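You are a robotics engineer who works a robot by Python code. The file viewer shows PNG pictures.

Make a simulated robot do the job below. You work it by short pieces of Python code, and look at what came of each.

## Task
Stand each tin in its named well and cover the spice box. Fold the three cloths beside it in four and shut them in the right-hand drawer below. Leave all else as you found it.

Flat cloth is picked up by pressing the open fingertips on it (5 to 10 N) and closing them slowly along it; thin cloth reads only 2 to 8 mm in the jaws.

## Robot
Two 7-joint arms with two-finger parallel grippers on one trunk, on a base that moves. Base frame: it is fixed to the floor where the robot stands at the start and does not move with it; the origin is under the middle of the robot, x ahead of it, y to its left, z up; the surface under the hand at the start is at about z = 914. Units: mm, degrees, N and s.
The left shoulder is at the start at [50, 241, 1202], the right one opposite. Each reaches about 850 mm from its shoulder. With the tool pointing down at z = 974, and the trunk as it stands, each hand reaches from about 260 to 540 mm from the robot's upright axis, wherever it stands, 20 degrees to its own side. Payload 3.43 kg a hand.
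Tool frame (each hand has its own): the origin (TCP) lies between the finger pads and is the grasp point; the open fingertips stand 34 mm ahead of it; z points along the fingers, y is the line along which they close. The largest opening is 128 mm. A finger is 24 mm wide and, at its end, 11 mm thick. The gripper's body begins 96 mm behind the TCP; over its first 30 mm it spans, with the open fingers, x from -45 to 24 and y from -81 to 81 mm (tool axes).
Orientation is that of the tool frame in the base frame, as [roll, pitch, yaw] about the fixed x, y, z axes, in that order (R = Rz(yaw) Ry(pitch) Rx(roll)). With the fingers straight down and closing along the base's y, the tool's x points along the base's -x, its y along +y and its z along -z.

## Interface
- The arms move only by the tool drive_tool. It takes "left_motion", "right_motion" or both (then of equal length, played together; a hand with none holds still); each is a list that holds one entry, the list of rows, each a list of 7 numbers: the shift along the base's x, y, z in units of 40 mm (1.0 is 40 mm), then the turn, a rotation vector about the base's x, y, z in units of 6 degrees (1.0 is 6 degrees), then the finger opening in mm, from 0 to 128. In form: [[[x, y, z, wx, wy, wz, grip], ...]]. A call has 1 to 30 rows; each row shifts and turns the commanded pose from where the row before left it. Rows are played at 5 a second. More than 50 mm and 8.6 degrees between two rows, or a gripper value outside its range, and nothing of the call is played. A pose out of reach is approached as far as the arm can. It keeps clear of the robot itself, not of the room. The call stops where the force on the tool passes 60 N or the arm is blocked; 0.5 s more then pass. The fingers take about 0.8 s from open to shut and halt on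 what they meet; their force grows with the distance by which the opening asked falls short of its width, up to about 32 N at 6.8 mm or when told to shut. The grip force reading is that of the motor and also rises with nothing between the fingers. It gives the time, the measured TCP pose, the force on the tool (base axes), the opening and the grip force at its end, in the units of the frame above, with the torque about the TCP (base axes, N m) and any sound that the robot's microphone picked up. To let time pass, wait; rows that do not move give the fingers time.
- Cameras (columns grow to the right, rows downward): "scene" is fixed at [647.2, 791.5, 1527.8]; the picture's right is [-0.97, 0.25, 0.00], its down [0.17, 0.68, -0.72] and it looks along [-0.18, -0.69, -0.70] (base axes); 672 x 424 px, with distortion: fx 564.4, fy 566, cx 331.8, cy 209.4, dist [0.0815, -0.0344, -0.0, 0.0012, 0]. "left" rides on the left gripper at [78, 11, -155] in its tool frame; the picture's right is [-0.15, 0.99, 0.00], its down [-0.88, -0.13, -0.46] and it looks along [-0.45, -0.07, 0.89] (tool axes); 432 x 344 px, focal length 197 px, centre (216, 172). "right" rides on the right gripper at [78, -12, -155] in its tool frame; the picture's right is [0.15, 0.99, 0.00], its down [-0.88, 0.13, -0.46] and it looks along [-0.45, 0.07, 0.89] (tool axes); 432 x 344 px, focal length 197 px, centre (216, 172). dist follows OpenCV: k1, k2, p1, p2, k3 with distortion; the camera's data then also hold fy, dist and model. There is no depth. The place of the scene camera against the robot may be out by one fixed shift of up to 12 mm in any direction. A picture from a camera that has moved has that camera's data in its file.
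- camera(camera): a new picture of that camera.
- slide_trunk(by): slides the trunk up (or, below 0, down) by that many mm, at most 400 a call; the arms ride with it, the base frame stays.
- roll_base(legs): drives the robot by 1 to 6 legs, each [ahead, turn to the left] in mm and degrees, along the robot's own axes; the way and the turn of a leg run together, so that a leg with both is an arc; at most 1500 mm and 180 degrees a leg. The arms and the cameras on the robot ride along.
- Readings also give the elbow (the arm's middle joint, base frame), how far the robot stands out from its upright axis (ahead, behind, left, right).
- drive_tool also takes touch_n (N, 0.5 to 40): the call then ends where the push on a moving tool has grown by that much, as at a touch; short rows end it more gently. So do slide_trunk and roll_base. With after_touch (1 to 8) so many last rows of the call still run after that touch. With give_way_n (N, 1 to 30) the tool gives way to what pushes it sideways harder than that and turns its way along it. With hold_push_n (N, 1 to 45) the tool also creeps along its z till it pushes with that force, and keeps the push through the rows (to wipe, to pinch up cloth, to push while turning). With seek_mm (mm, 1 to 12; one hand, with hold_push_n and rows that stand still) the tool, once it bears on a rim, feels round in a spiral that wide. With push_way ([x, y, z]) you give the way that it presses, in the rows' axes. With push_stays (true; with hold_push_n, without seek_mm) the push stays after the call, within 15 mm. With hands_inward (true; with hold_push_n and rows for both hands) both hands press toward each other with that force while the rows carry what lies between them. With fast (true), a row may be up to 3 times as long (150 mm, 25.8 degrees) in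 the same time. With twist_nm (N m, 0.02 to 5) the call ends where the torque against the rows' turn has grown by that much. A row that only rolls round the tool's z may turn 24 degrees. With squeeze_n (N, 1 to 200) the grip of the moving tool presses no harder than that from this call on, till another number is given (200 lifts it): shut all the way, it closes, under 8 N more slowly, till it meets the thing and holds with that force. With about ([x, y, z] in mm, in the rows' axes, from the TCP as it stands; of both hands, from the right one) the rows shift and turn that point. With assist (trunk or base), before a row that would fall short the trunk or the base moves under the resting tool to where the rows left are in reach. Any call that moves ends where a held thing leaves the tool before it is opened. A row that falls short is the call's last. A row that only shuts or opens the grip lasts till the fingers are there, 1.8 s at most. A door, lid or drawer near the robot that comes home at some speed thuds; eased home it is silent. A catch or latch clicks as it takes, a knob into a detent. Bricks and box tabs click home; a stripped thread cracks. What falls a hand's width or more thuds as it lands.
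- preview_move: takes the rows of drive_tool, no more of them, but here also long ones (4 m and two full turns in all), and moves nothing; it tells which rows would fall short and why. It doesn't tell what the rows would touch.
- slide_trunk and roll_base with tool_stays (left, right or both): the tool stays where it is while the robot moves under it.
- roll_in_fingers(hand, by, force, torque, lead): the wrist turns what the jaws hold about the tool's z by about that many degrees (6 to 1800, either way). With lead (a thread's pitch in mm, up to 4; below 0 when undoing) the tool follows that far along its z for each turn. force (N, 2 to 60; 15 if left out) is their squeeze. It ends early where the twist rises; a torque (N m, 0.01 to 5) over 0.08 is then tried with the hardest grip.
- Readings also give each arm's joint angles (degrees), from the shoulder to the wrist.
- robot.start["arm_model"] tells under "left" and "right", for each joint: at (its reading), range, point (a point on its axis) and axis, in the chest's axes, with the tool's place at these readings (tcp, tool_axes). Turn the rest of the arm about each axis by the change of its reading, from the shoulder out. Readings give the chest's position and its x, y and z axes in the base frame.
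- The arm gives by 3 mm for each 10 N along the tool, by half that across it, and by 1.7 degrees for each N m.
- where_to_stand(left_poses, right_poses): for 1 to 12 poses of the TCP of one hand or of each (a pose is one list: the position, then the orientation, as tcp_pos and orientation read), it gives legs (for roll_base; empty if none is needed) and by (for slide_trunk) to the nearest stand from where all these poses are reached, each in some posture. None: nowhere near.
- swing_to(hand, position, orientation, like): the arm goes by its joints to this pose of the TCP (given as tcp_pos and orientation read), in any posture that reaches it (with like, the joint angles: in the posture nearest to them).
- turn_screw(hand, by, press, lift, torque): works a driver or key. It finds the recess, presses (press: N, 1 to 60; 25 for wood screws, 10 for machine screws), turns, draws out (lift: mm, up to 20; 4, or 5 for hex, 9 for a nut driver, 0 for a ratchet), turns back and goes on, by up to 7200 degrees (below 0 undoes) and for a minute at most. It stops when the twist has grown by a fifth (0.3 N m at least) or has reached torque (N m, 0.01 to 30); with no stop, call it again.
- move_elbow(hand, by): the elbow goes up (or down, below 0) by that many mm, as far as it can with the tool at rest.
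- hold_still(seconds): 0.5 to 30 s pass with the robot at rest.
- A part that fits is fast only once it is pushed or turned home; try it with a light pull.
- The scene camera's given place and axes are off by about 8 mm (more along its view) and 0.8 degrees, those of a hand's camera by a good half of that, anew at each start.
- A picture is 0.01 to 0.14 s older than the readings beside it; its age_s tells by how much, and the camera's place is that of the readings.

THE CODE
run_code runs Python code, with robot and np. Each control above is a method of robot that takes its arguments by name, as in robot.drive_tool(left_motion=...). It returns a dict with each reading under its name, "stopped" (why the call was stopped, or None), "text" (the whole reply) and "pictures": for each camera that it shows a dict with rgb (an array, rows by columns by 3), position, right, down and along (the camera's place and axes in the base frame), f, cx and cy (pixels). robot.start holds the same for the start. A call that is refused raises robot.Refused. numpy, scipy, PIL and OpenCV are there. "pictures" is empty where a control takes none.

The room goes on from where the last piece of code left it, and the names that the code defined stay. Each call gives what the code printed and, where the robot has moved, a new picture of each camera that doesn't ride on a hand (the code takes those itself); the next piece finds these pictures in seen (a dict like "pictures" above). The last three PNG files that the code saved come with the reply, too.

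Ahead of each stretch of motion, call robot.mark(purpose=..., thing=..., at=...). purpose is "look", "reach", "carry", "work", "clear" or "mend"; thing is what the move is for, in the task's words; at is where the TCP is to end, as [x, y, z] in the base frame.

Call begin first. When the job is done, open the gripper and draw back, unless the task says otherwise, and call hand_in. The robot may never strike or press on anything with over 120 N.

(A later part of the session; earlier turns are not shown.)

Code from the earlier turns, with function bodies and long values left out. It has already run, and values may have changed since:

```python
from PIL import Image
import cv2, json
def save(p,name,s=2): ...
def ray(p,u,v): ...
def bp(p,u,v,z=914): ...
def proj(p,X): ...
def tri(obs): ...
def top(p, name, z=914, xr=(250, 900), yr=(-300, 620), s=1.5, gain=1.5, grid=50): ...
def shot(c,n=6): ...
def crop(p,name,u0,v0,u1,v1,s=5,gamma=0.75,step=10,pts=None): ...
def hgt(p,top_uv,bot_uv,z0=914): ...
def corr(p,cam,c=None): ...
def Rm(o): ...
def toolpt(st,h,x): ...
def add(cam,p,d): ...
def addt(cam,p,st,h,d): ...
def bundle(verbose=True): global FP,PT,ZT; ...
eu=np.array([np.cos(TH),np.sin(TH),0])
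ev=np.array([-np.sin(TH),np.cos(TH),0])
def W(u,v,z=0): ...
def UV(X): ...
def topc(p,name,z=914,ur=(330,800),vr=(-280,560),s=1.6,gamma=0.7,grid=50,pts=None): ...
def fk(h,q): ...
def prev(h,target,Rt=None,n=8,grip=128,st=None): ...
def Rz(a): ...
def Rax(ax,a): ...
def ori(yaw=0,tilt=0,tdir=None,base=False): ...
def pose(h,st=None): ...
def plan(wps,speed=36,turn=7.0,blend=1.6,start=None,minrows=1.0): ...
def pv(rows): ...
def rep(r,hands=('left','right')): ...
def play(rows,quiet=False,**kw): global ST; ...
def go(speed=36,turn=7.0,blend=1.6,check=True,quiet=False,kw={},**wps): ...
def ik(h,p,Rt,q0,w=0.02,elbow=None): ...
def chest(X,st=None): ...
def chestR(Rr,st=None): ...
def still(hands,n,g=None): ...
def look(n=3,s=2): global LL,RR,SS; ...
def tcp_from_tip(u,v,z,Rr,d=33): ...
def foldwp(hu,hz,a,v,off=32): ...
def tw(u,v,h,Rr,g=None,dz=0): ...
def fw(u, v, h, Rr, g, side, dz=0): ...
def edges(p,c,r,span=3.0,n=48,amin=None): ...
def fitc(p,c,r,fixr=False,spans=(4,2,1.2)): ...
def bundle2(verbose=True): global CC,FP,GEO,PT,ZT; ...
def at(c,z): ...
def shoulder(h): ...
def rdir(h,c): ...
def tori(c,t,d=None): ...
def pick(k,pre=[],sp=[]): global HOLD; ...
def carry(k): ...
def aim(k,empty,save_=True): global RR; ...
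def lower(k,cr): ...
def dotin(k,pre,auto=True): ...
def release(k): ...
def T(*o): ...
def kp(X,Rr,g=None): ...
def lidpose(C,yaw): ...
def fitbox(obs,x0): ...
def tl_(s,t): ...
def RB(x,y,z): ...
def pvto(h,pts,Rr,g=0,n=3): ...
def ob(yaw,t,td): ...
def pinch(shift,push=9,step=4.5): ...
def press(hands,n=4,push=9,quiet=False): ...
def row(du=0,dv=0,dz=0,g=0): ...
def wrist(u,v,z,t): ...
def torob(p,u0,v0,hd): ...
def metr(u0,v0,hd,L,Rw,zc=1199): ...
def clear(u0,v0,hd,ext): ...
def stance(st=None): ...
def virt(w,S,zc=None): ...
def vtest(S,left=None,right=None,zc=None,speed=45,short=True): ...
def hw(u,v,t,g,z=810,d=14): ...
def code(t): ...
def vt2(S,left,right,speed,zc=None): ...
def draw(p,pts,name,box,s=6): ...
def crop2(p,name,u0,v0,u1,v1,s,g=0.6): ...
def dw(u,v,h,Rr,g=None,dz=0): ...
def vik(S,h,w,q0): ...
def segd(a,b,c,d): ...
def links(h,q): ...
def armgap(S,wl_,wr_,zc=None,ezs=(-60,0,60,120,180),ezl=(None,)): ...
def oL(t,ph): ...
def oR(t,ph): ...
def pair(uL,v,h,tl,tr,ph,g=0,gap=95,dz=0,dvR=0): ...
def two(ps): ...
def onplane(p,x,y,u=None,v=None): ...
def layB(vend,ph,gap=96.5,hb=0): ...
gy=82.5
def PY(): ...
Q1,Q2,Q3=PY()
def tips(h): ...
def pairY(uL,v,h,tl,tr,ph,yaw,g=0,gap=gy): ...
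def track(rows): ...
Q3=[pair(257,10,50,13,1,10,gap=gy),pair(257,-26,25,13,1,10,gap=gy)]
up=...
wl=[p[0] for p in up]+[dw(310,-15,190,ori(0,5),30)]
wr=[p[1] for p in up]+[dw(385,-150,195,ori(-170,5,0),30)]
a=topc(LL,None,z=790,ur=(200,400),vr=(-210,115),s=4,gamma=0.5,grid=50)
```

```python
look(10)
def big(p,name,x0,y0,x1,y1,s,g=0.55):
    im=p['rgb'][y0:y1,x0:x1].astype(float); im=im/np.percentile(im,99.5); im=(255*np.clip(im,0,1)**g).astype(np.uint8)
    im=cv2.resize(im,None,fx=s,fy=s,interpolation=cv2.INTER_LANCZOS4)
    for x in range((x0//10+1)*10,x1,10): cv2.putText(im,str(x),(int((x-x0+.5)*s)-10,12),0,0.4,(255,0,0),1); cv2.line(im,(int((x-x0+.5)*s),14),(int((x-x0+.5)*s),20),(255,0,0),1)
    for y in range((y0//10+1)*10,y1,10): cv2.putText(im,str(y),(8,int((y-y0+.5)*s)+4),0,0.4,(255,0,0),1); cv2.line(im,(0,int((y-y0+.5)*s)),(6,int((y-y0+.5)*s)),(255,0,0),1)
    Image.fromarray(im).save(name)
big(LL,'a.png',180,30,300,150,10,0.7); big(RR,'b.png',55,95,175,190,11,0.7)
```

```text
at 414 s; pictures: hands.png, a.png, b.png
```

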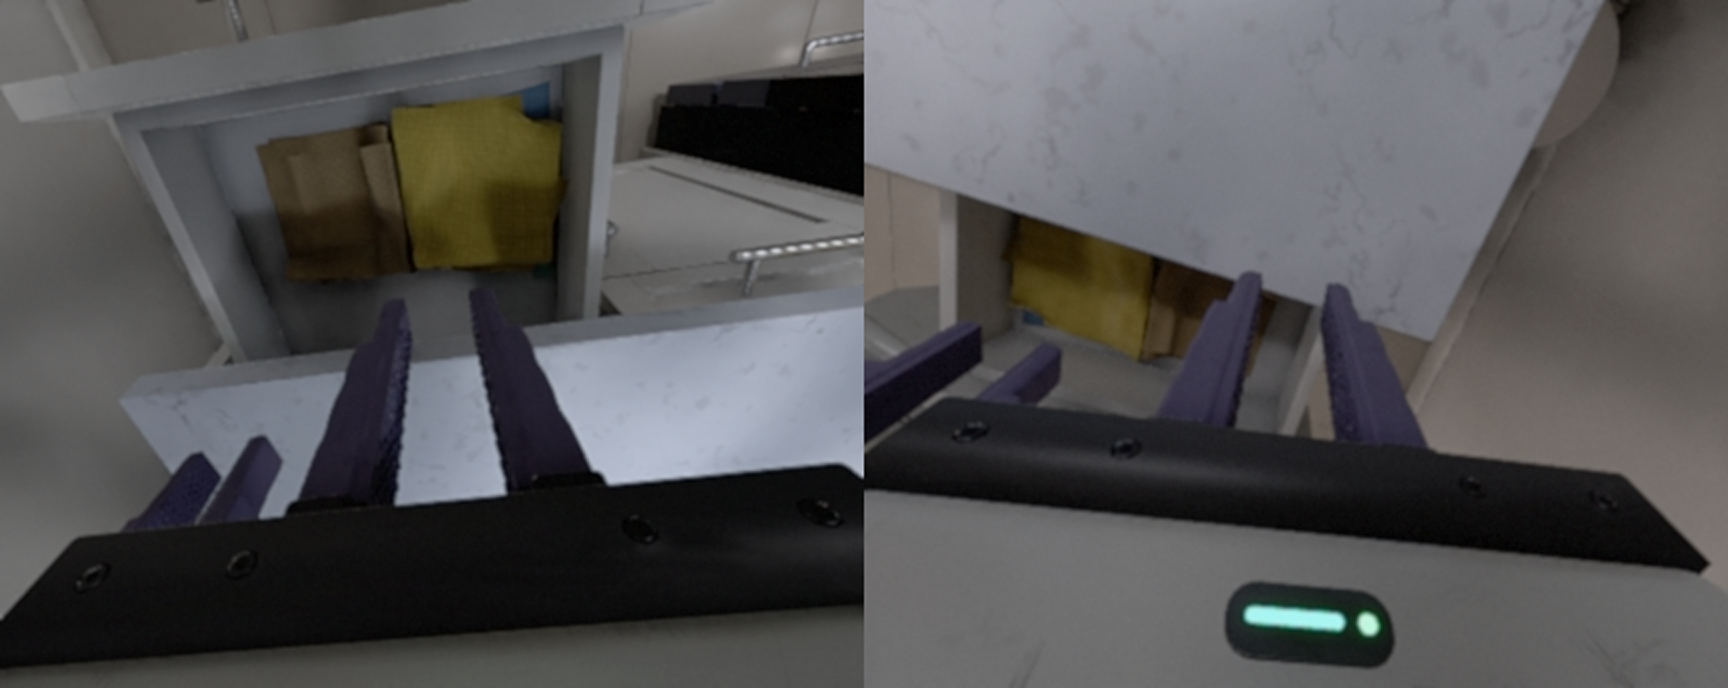

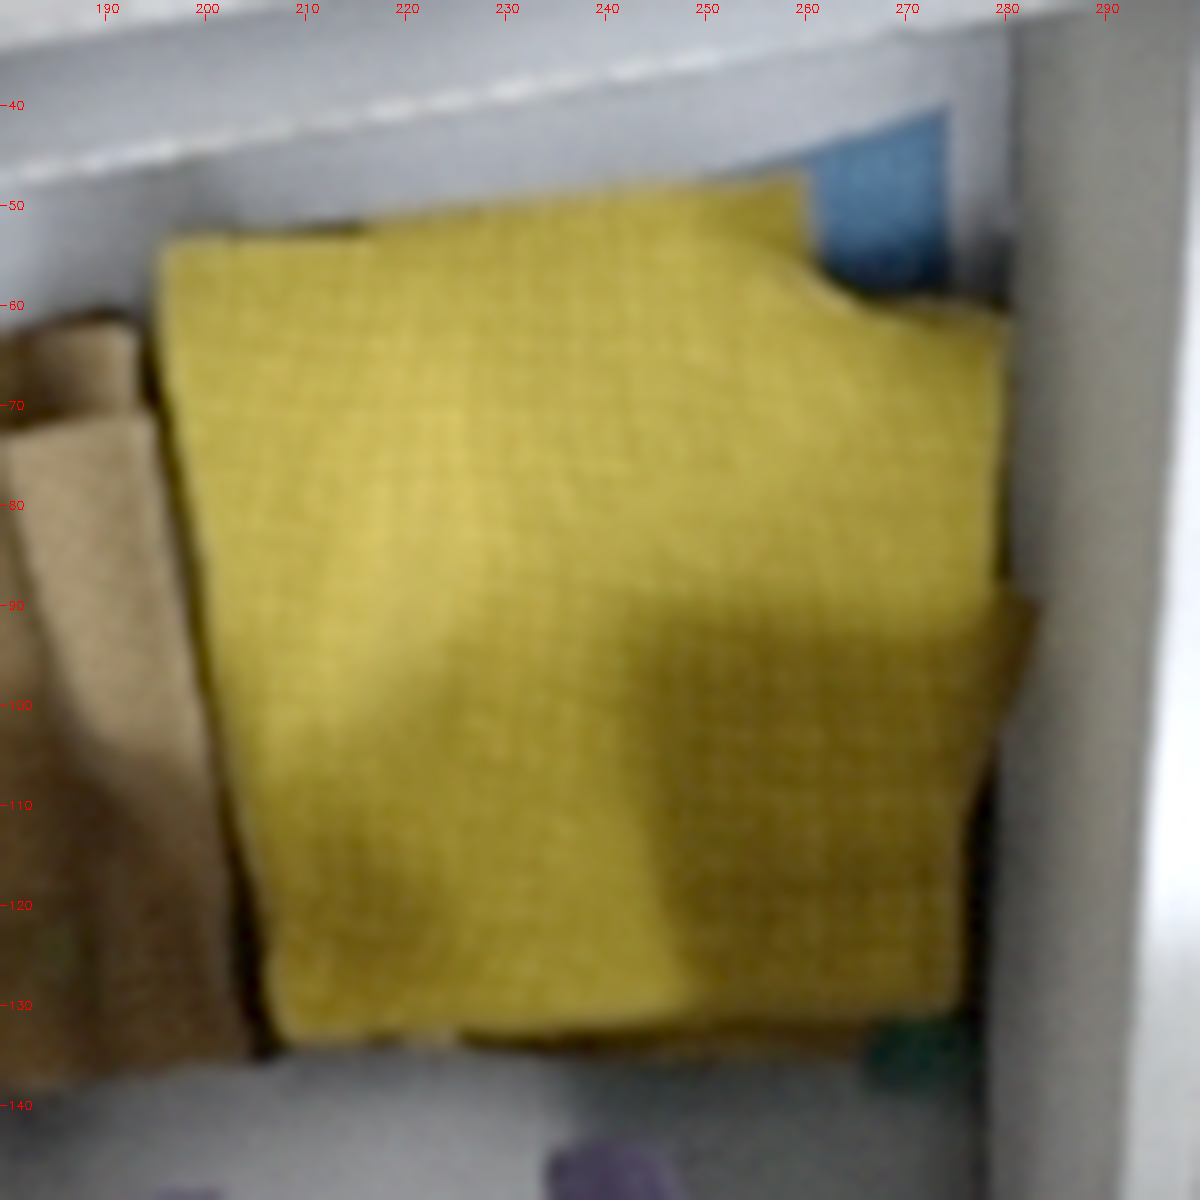

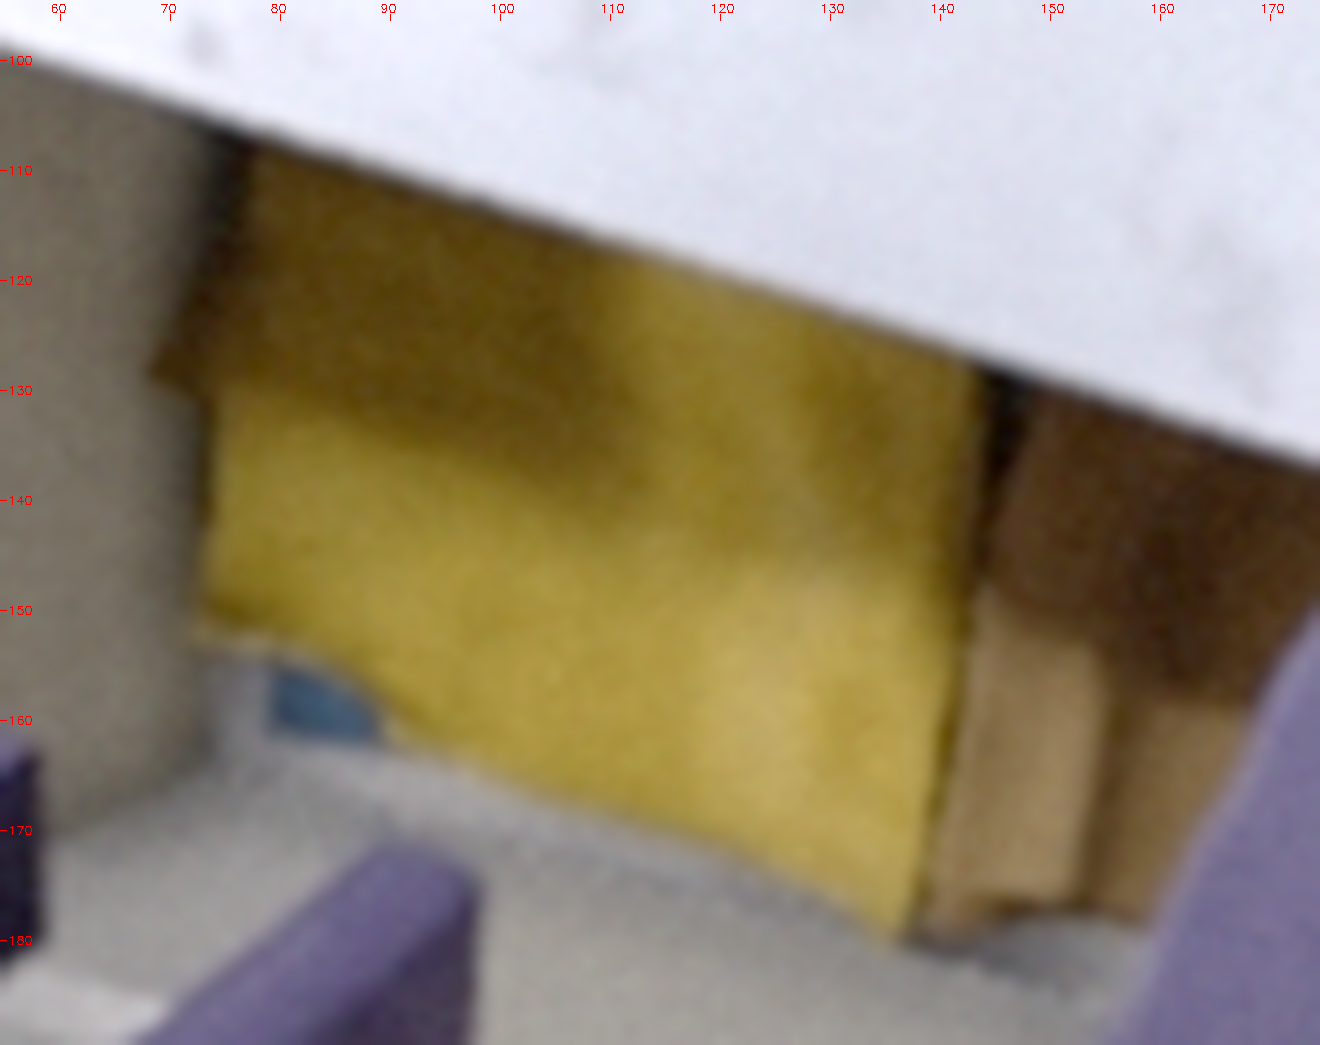

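```python
for n,a_,b_ in [('tip',(283.8,89.5),(68,128.3)),('tip far edge',(277,109),(76,115)),('tip near edge',(279,88.5),(74,130.5)),('flap corner',(280.5,60),(72,152.5)),('lower corner',(260,47),(89.5,162)),('spine near',(195.5,54),(137,180)),('tan lip near',(192.5,62),(139,178)),('tan lip top layer',(194.5,71),(143,165))]:
    print(n,T((LL,*a_),(RR,*b_)))
print('tan lip',T((LL,192.5,62),(SS,430.8,157.2)),'yellow spine',T((LL,195.5,54),(SS,436.5,161.5)))
for n,a_ in [('upper crease end',(275,131)),('spine far',(208,134)),('lower crease end',(266,135))]: print(n,UV(bp(LL,*a_,795)))
```

```text
tip (array([293.4,  97.1, 792.3]), [0.1, 0.1])
tip far edge (array([322.8,  85.6, 793. ]), [1.2, 1.2])
tip near edge (array([291.2,  89.7, 788.3]), [0.8, 0.8])
flap corner (array([249.1,  88.3, 794.2]), [1.6, 1.6])
lower corner (array([229.2,  62.9, 776. ]), [0.2, 0.2])
spine near (array([223.7, -37.4, 785.4]), [1.1, 1.1])
tan lip near (array([233.5, -42.9, 793. ]), [0.5, 0.5])
tan lip top layer (array([249.7, -42.1, 766. ]), [2.8, 2.8])
tan lip (array([234.1, -42.5, 797.7]), [0.8, 0.8]) yellow spine (array([224.2, -36.2, 789. ]), [0.0, 0.0])
upper crease end [362.3  83.6 795. ]
spine far [350.3 -37.7 795. ]
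lower crease end [367.6  67.3 795. ]
at 414 s; pictures: none, as the robot has not moved
```

```python
def oV(yaw,tv=0,tu=0): return Rax(ev,-tu)@Rax(eu,tv)@ori(yaw,0)   # tv: tips lean to +v, tu: tips lean to +u
G=oV(-90,3,0); print(UV(G[:,2]),UV(G[:,0]))
robot.mark(purpose='mend',thing='yellow cloth',at=[float(x) for x in dw(257,79,8,G)[0]])
wl=[dw(285,40,165,oV(-45,2,3),26),dw(258,74,95,G,24),dw(257,77,45,G,24)]
wr=[dw(400,-160,200,ori(-170,5,0),30),dw(410,-170,205,ori(-165,8,0),30),dw(410,-170,205,ori(-165,8,0),30)]
rows=plan({'left':wl,'right':wr},speed=[30,28,18],turn=8); print(pv(rows))
print(pv(plan({'left':wl+[dw(257,79,8,G,24),dw(290,40,200,oV(-90,-15),0),dw(330,60,420,oV(-90,-50),0),dw(440,110,480,oV(-90,-60),0)]},speed=45,turn=8)))
```

```text
[ 0.   0.1 -1. ] [-0.   1.   0.1]
every row is in reach
every row is in reach
at 414 s; pictures: scene
```

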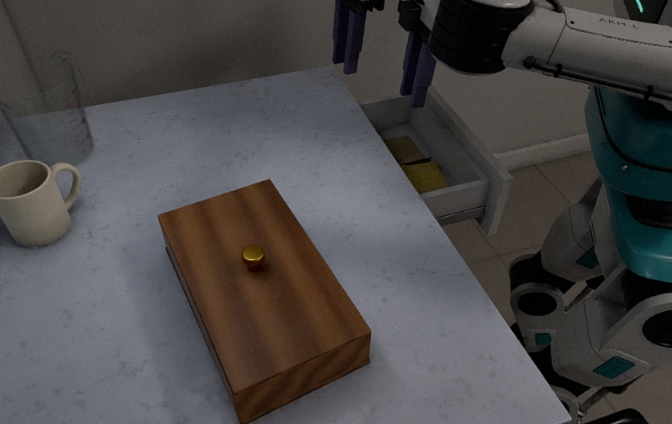

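```python
r=go(left=wl[:2]+[dw(257,77,32,G,24)],speed=[30,28,18],turn=8)
look(5)
big(RR,'b.png',45,110,135,185,12,0.7); big(LL,'a.png',160,90,290,210,8,0.7)
```

```text
t=417.7 stopped: None base [-55.4, 231.1, -25.3] chest z 1203.3
  left uvz [256.6  75.5 840.6] ori [179.9, -3.1, 94.9] F [2.4, 0.6, 0.7] w 23.0 gf 0.0 q [82, 12, -106, 107, 79, -78, 37]
  >> ["left joints allow a turn about the tool's z of: [210.0, -150.0]", 'stops so far: 1']
at 418 s; pictures: scene, hands.png, b.png, a.png
```

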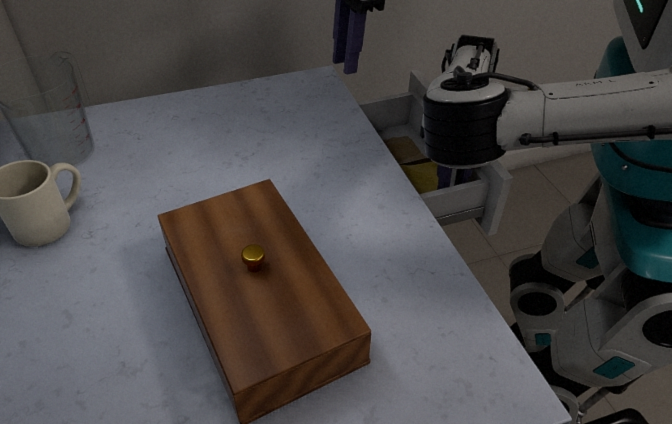

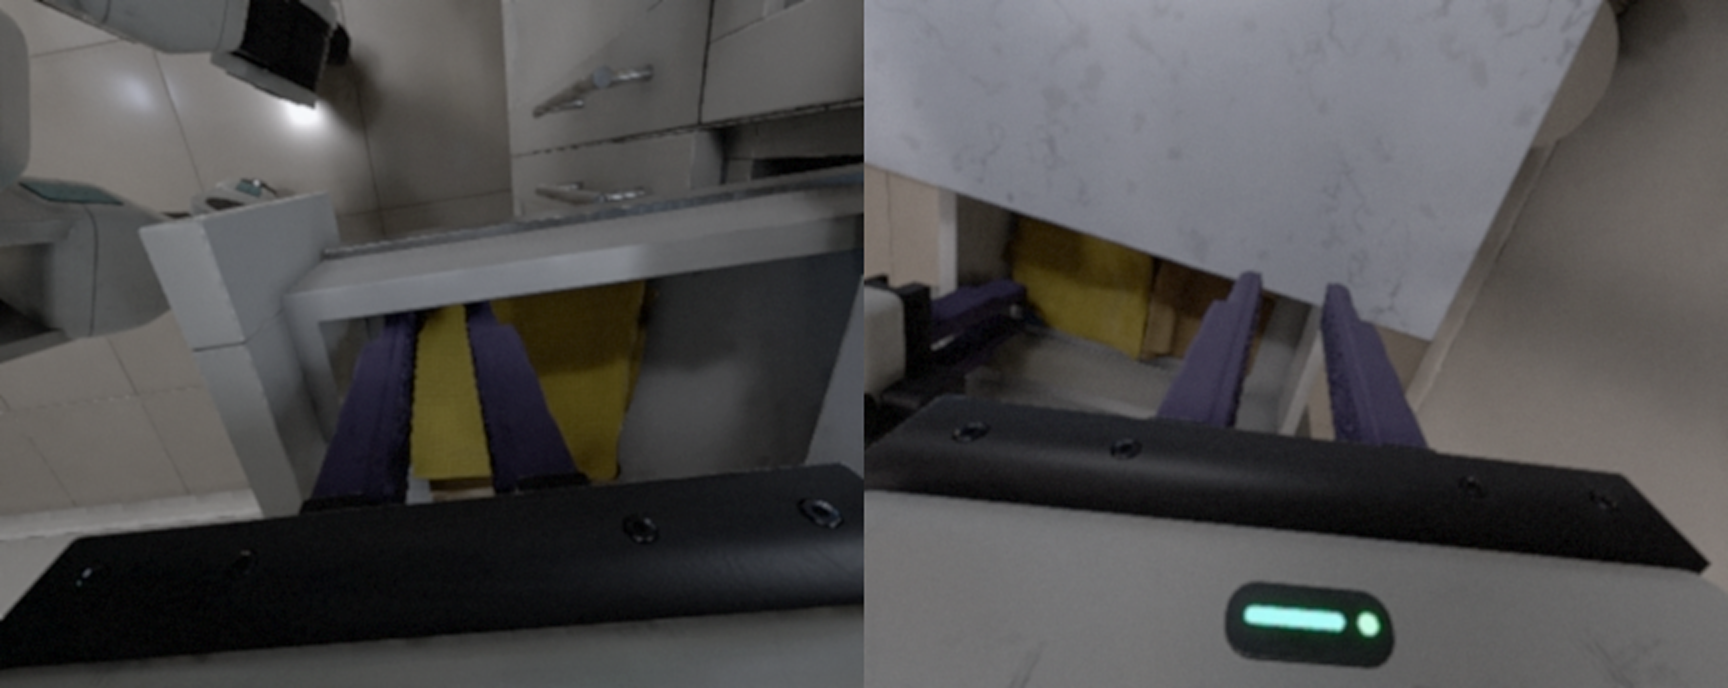

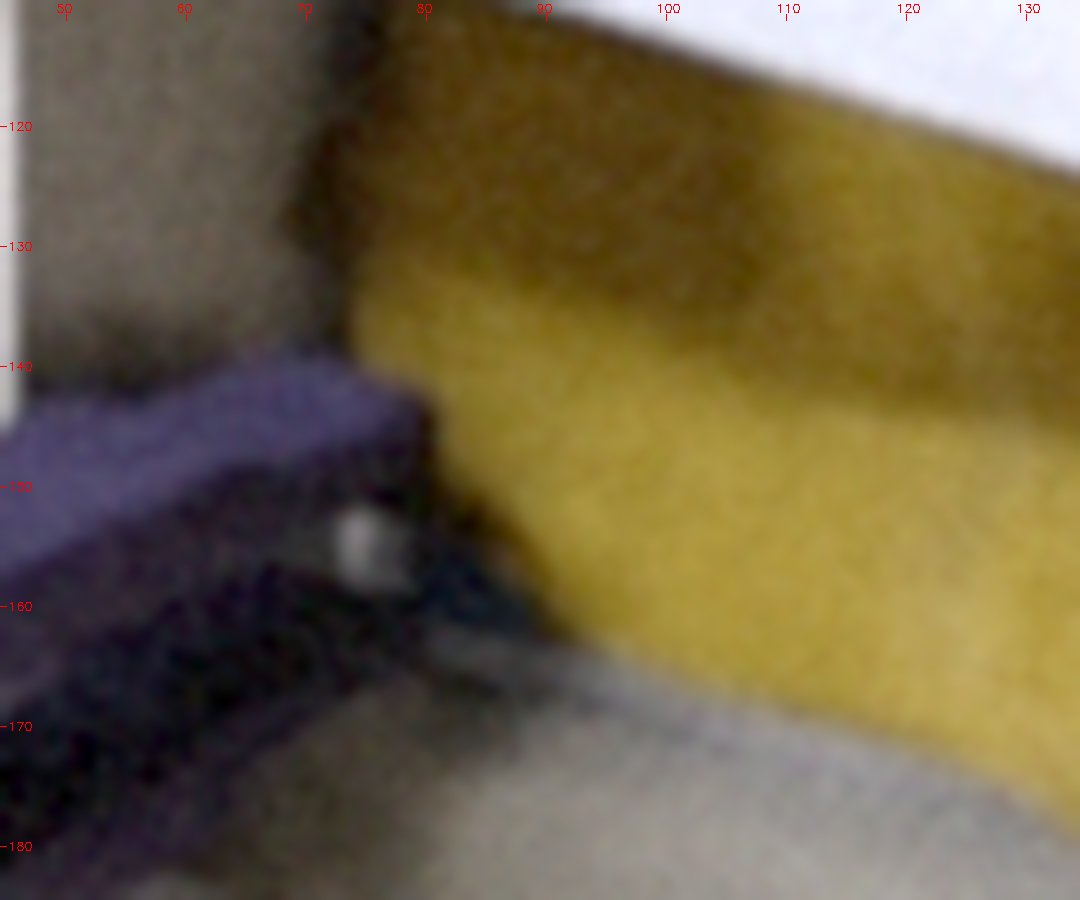

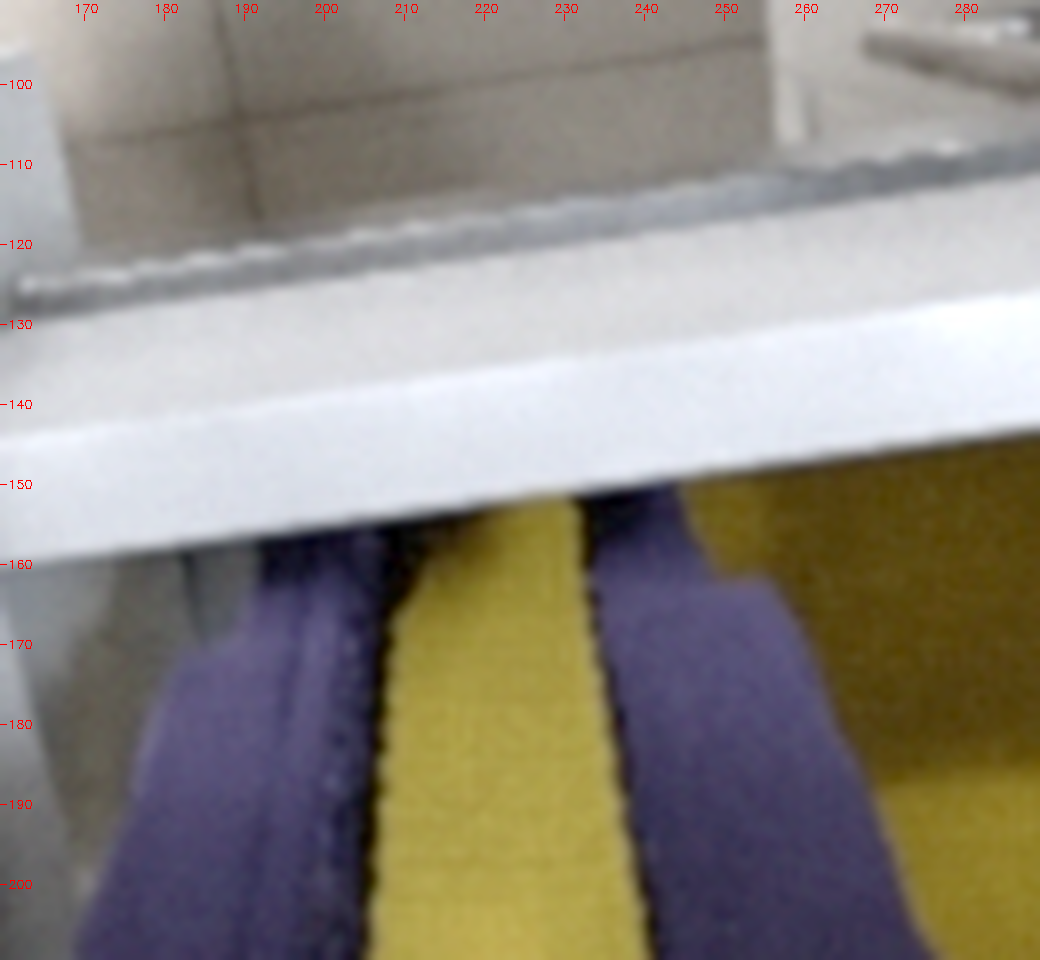

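```python
r=go(left=[dw(256,80,18,G,26),dw(256,80,7.5,G,26)],speed=[10,7],blend=1.0)
rr=[row(-0.5,0,0,20),row(-2.5,0,0,15),row(-2.5,0,0,12),row(-2.5,0,0,0),row(-2.5,0,0,0),row(-1,0,0,0),row(0,0,0,0)]
r=play({'left':rr})
if 0.2<r['left_width']<4:
    r=go(left=[dw(247,76,30,G,0),dw(254,68,58,G,0)],speed=10,blend=1.0)
look(5)
big(RR,'b.png',35,100,165,195,9,0.7)
```

```text
t=418.8 stopped: None base [-55.4, 231.1, -25.3] chest z 1203.3
  left uvz [256.4  78.4 816.7] ori [179.9, -3.1, 95.4] F [2.4, 1.1, 2.9] w 26.0 gf 0.1 q [80, 12, -108, 105, 76, -76, 37]
  >> ["left joints allow a turn about the tool's z of: [210.0, -140.0]", 'stops so far: 1']
t=420.6 stopped: None base [-55.4, 231.1, -25.3] chest z 1203.3
  left uvz [244.6  79.1 817. ] ori [179.9, -3.1, 95.4] F [4.0, 1.6, -0.3] w 2.0 gf 4.9 q [79, 11, -108, 106, 76, -76, 39]
  >> ["left joints allow a turn about the tool's z of: [210.0, -150.0]", 'stops so far: 1']
t=422.5 stopped: None base [-55.4, 231.1, -25.3] chest z 1203.3
  left uvz [253.7  66.5 866.6] ori [-179.9, -2.6, 94.9] F [2.2, -1.4, 0.2] w 2.0 gf 5.0 q [85, 12, -104, 107, 82, -80, 37]
  >> ["left joints allow a turn about the tool's z of: [210.0, -150.0]", 'stops so far: 1']
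at 422 s; pictures: scene, hands.png, b.png
```

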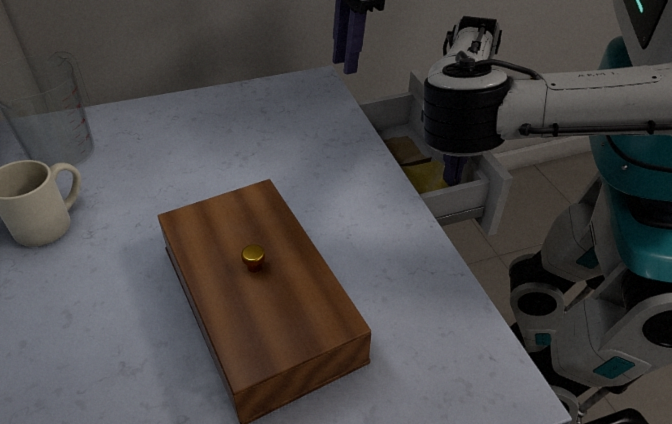

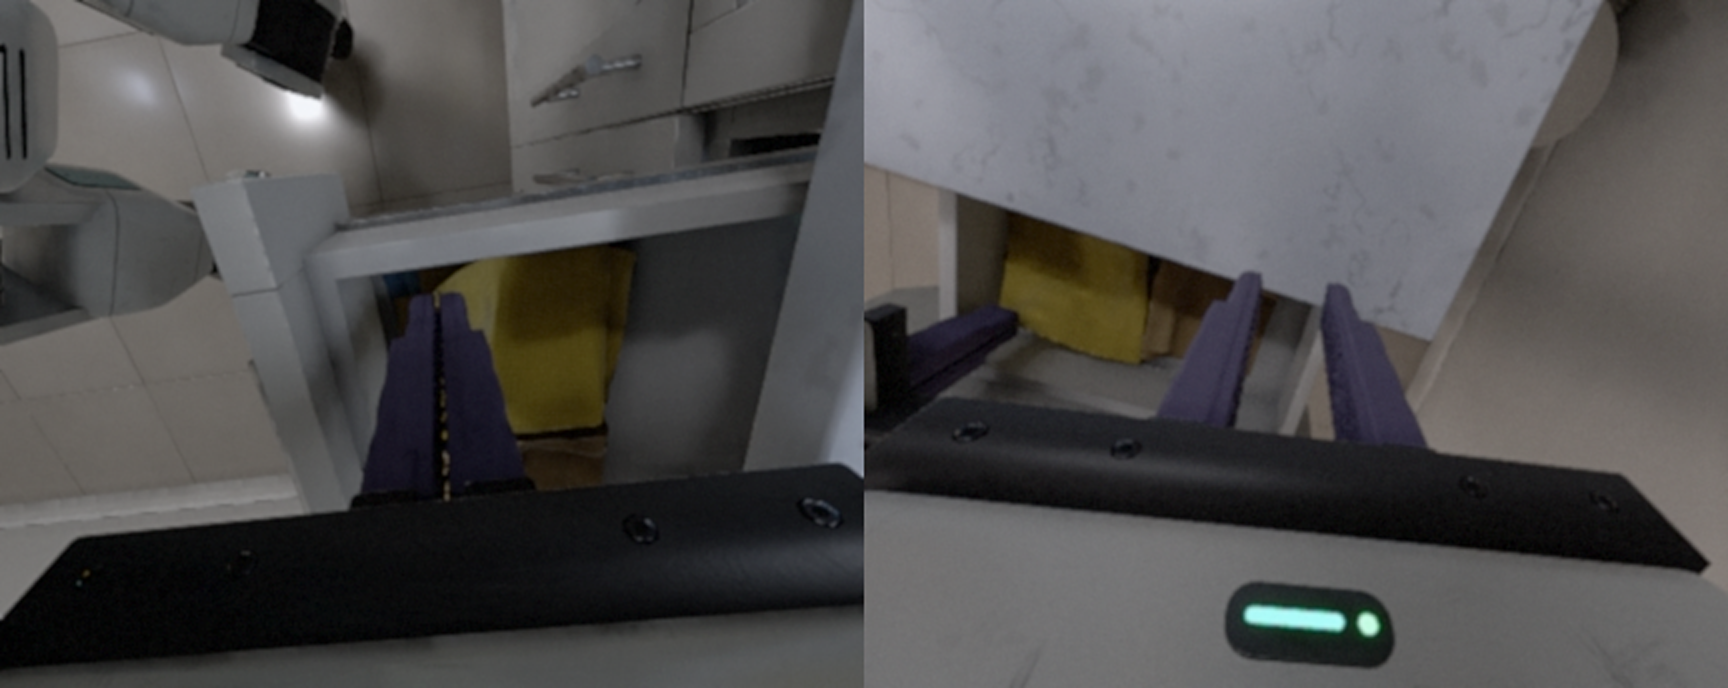

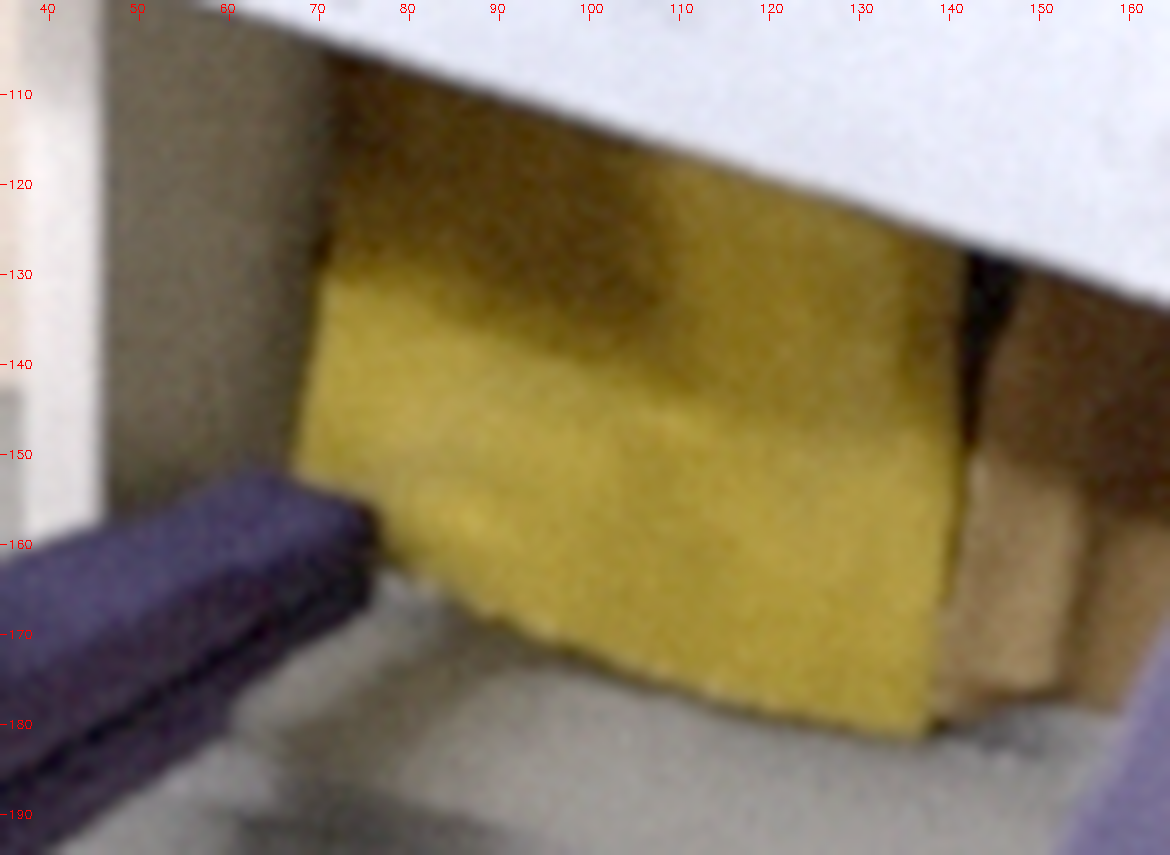

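```python
wl=[dw(266,48,115,oV(-90,-3),0),dw(280,28,195,oV(-90,-15),0),dw(292,22,290,oV(-90,-30),0),dw(298,25,410,oV(-90,-45),0)]
r=go(left=wl,speed=[15,18,20,22],turn=6)
look(3)
crop2(SS,'a.png',320,0,520,240,5,0.7)
```

```text
t=427.1 stopped: None base [-55.4, 231.1, -25.3] chest z 1203.6
  left uvz [ 297.8   48.1 1209.6] ori [-179.7, 44.6, 95.3] F [2.2, 2.2, -1.3] w 2.0 gf 4.8 q [105, 41, -67, 126, 96, -70, 32]
  >> ["left joints allow a turn about the tool's z of: [200.0, -140.0]", 'stops so far: 1']
at 428 s; pictures: scene, hands.png, a.png
```

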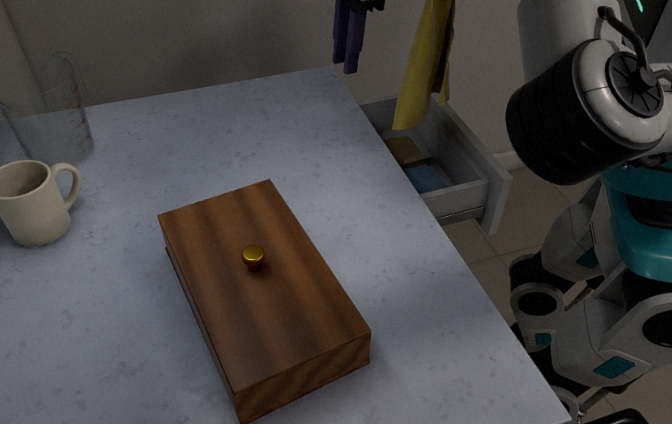

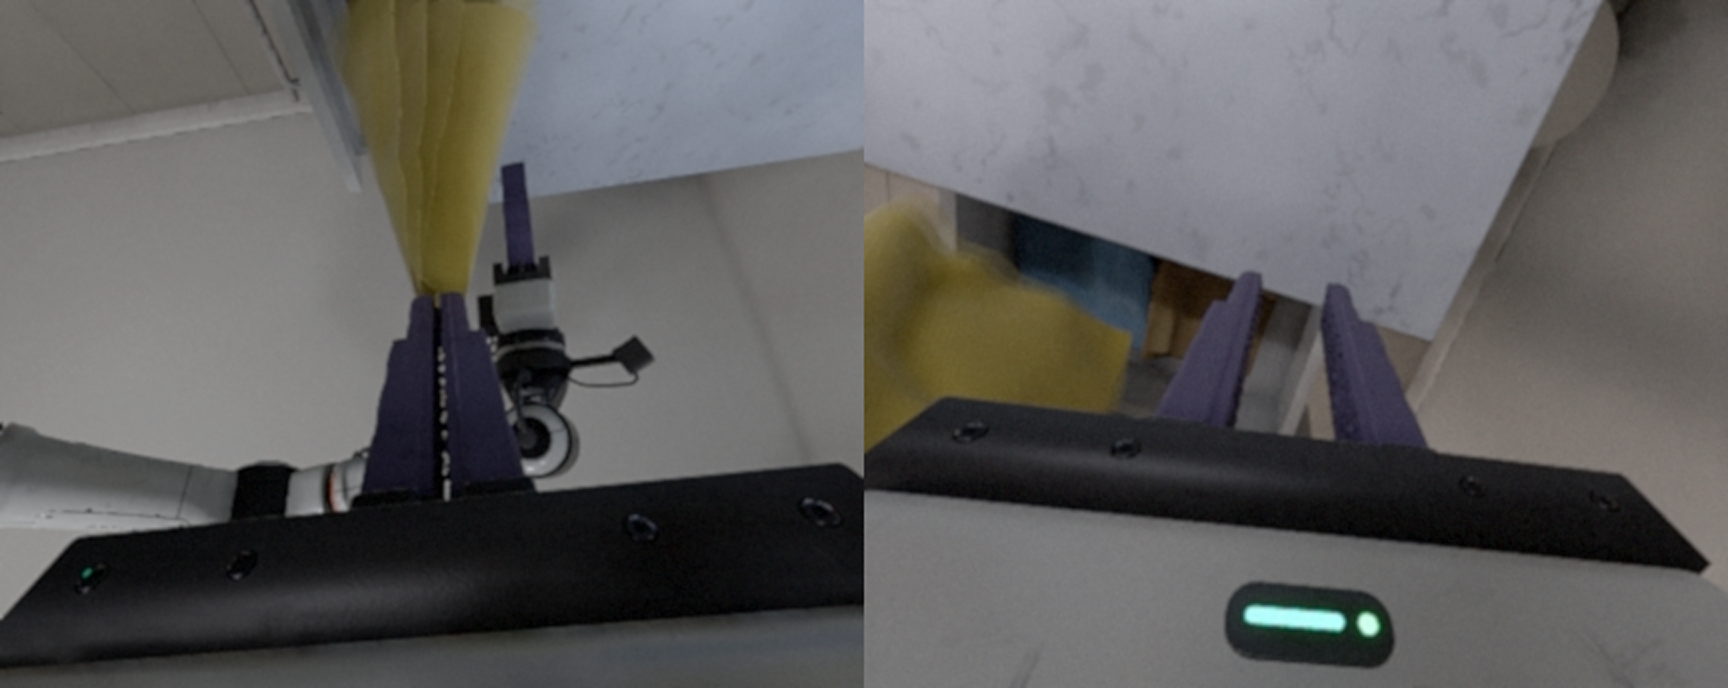

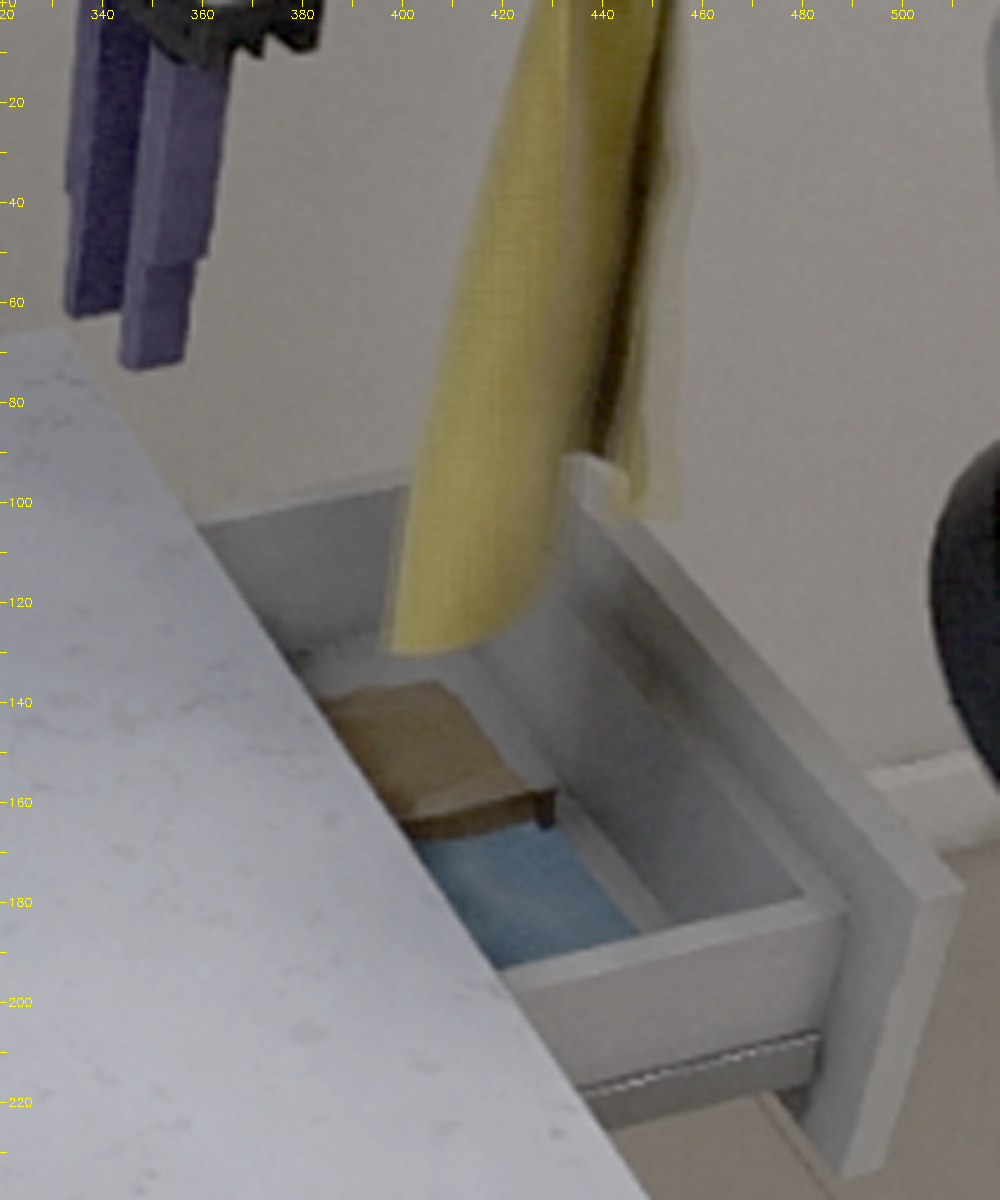

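```python
ST=robot.hold_still(seconds=1.5)
look(2)
crop2(SS,'a.png',340,0,520,180,6,0.7); big(RR,'b.png',0,70,170,240,6,0.8)
```

```text
at 433 s; pictures: scene, hands.png, a.png, b.png
```

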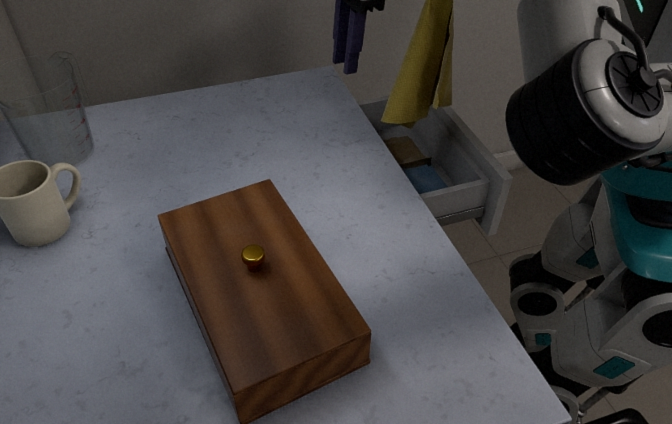

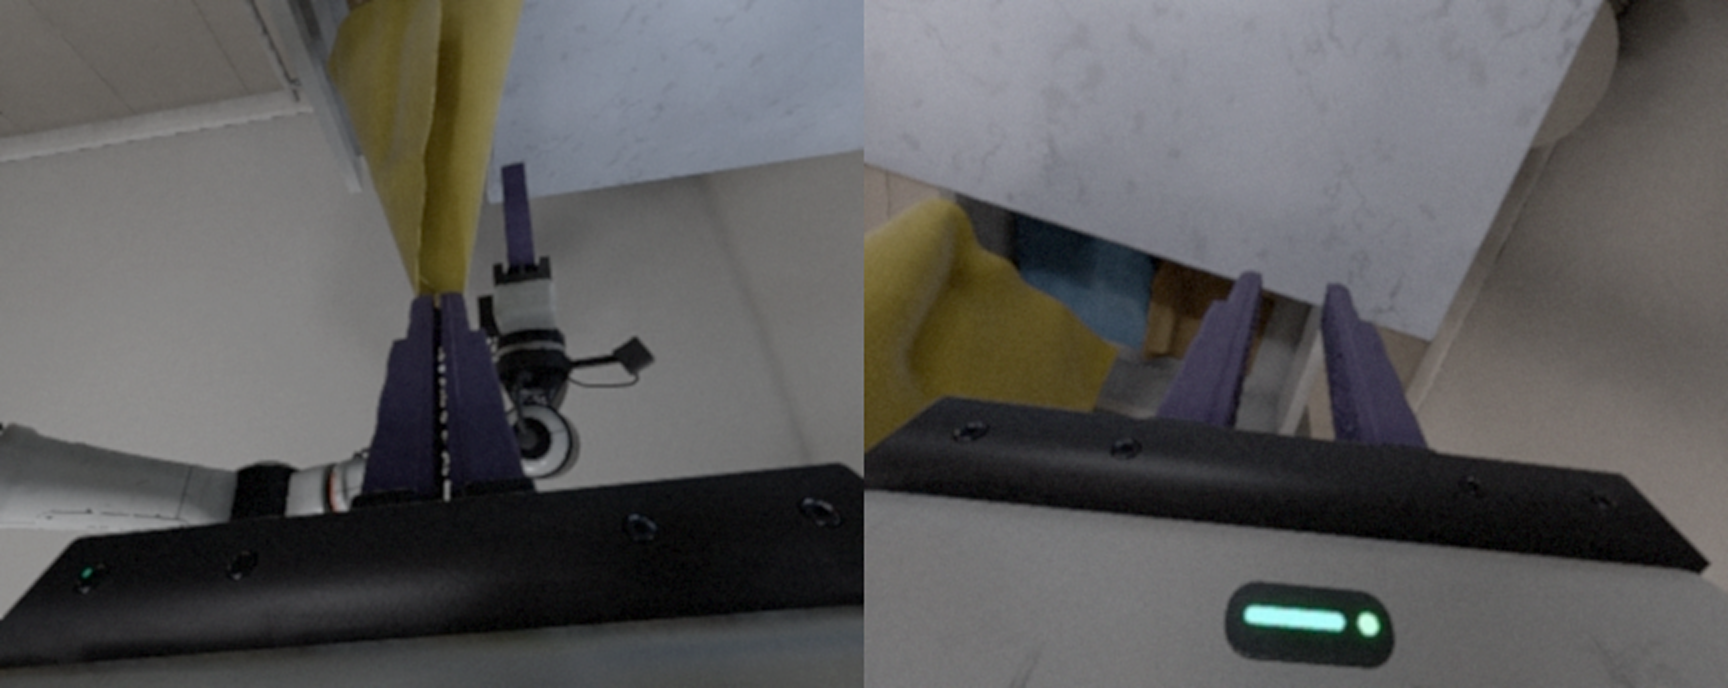

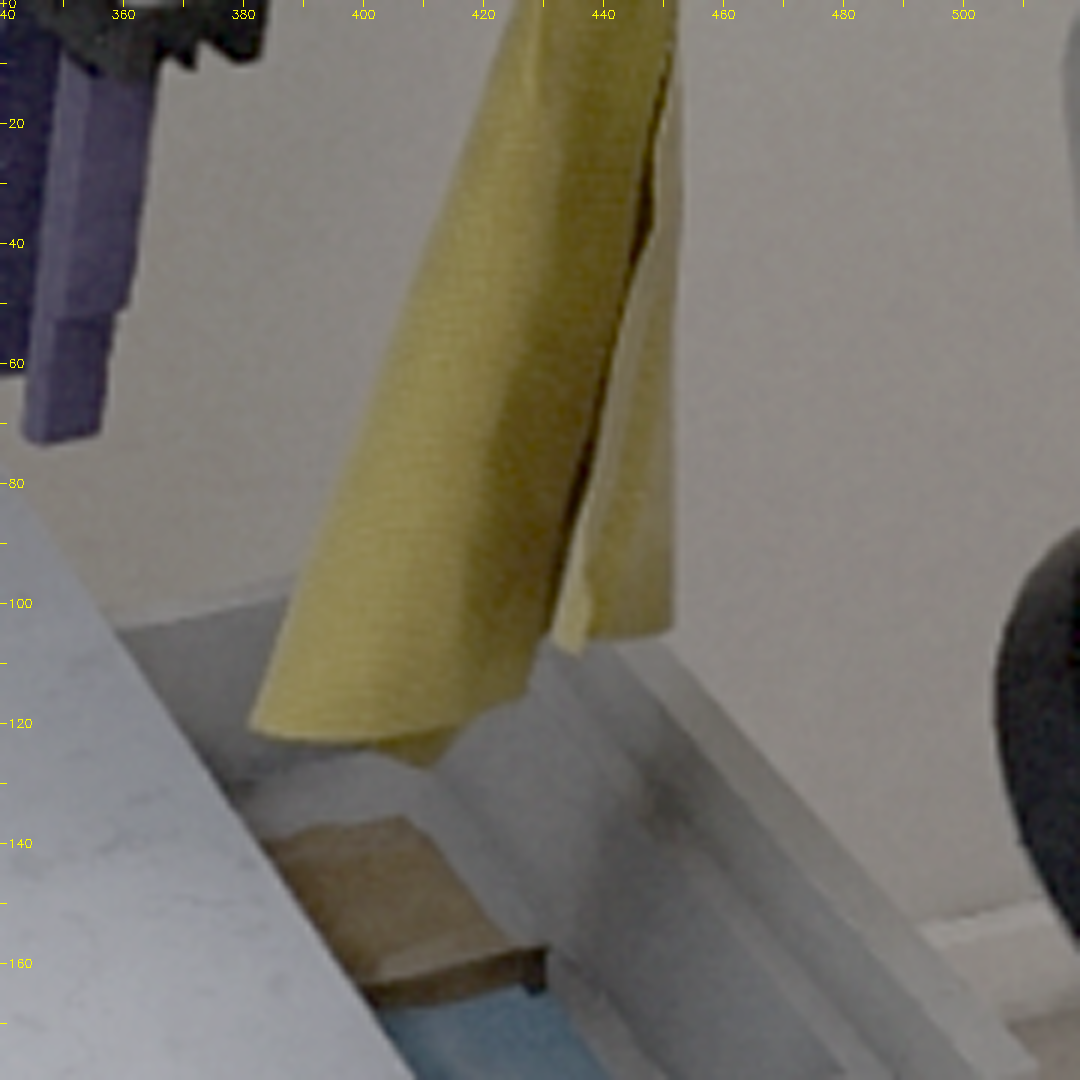

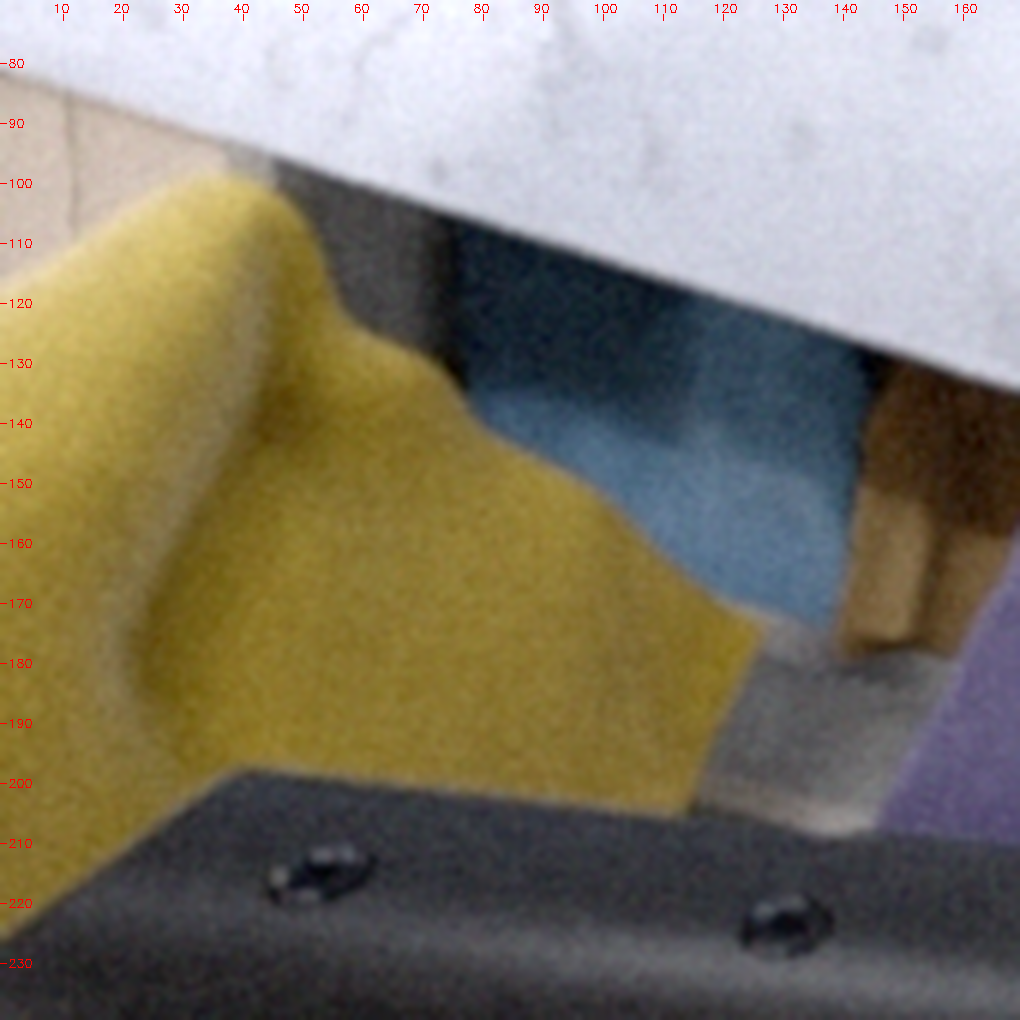

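```python
print('A',tips('left')); print('C',T((SS,411,127),(RR,127,174)))
def ondist(p,x,y,A_,d):
    c=np.array(p['position']); r=bp(p,x,y,900)-c; r/=np.linalg.norm(r); b=r@(c-A_); disc=b*b-((c-A_)@(c-A_)-d*d)
    return [UV(c+r*(-b+s*np.sqrt(max(disc,0)))).round() for s in (-1,1)]
A_=W(*tips('left')); print('D',ondist(SS,427,115,A_,238),'B',ondist(SS,436,108,A_,238),'far lobe',T((SS,381.5,120),(RR,40,99)))
def cw(u,v,h,Rr,g=0): return tw(u,v,h,Rr,g)
S=(21,202,-31)
wl=[cw(400,40,370,oV(-90,-45)),cw(545,90,365,oV(-90,-45)),cw(545,40,315,oV(-90,-42,3)),cw(545,-150,120,oV(-90,-28,8)),cw(545,-195,40,oV(-90,-22,12))]
wr=[dw(335,-285,235,ori(-170,5,0),30)]*5
print(vt2(S,wl,wr,[45,40,30,30,25]))
```

```text
A [ 297.7   24.8 1185.7]
C (array([285.2, -46.1, 882.2]), [1.4, 1.4])
D [array([ 414.,  218., 1110.]), array([291.,  13., 948.])] B [array([ 408.,  227., 1124.]), array([269.,   2., 951.])] far lobe (array([380. ,  18.9, 962.3]), [0.1, 0.1])
ok/23
at 436 s; pictures: scene
```

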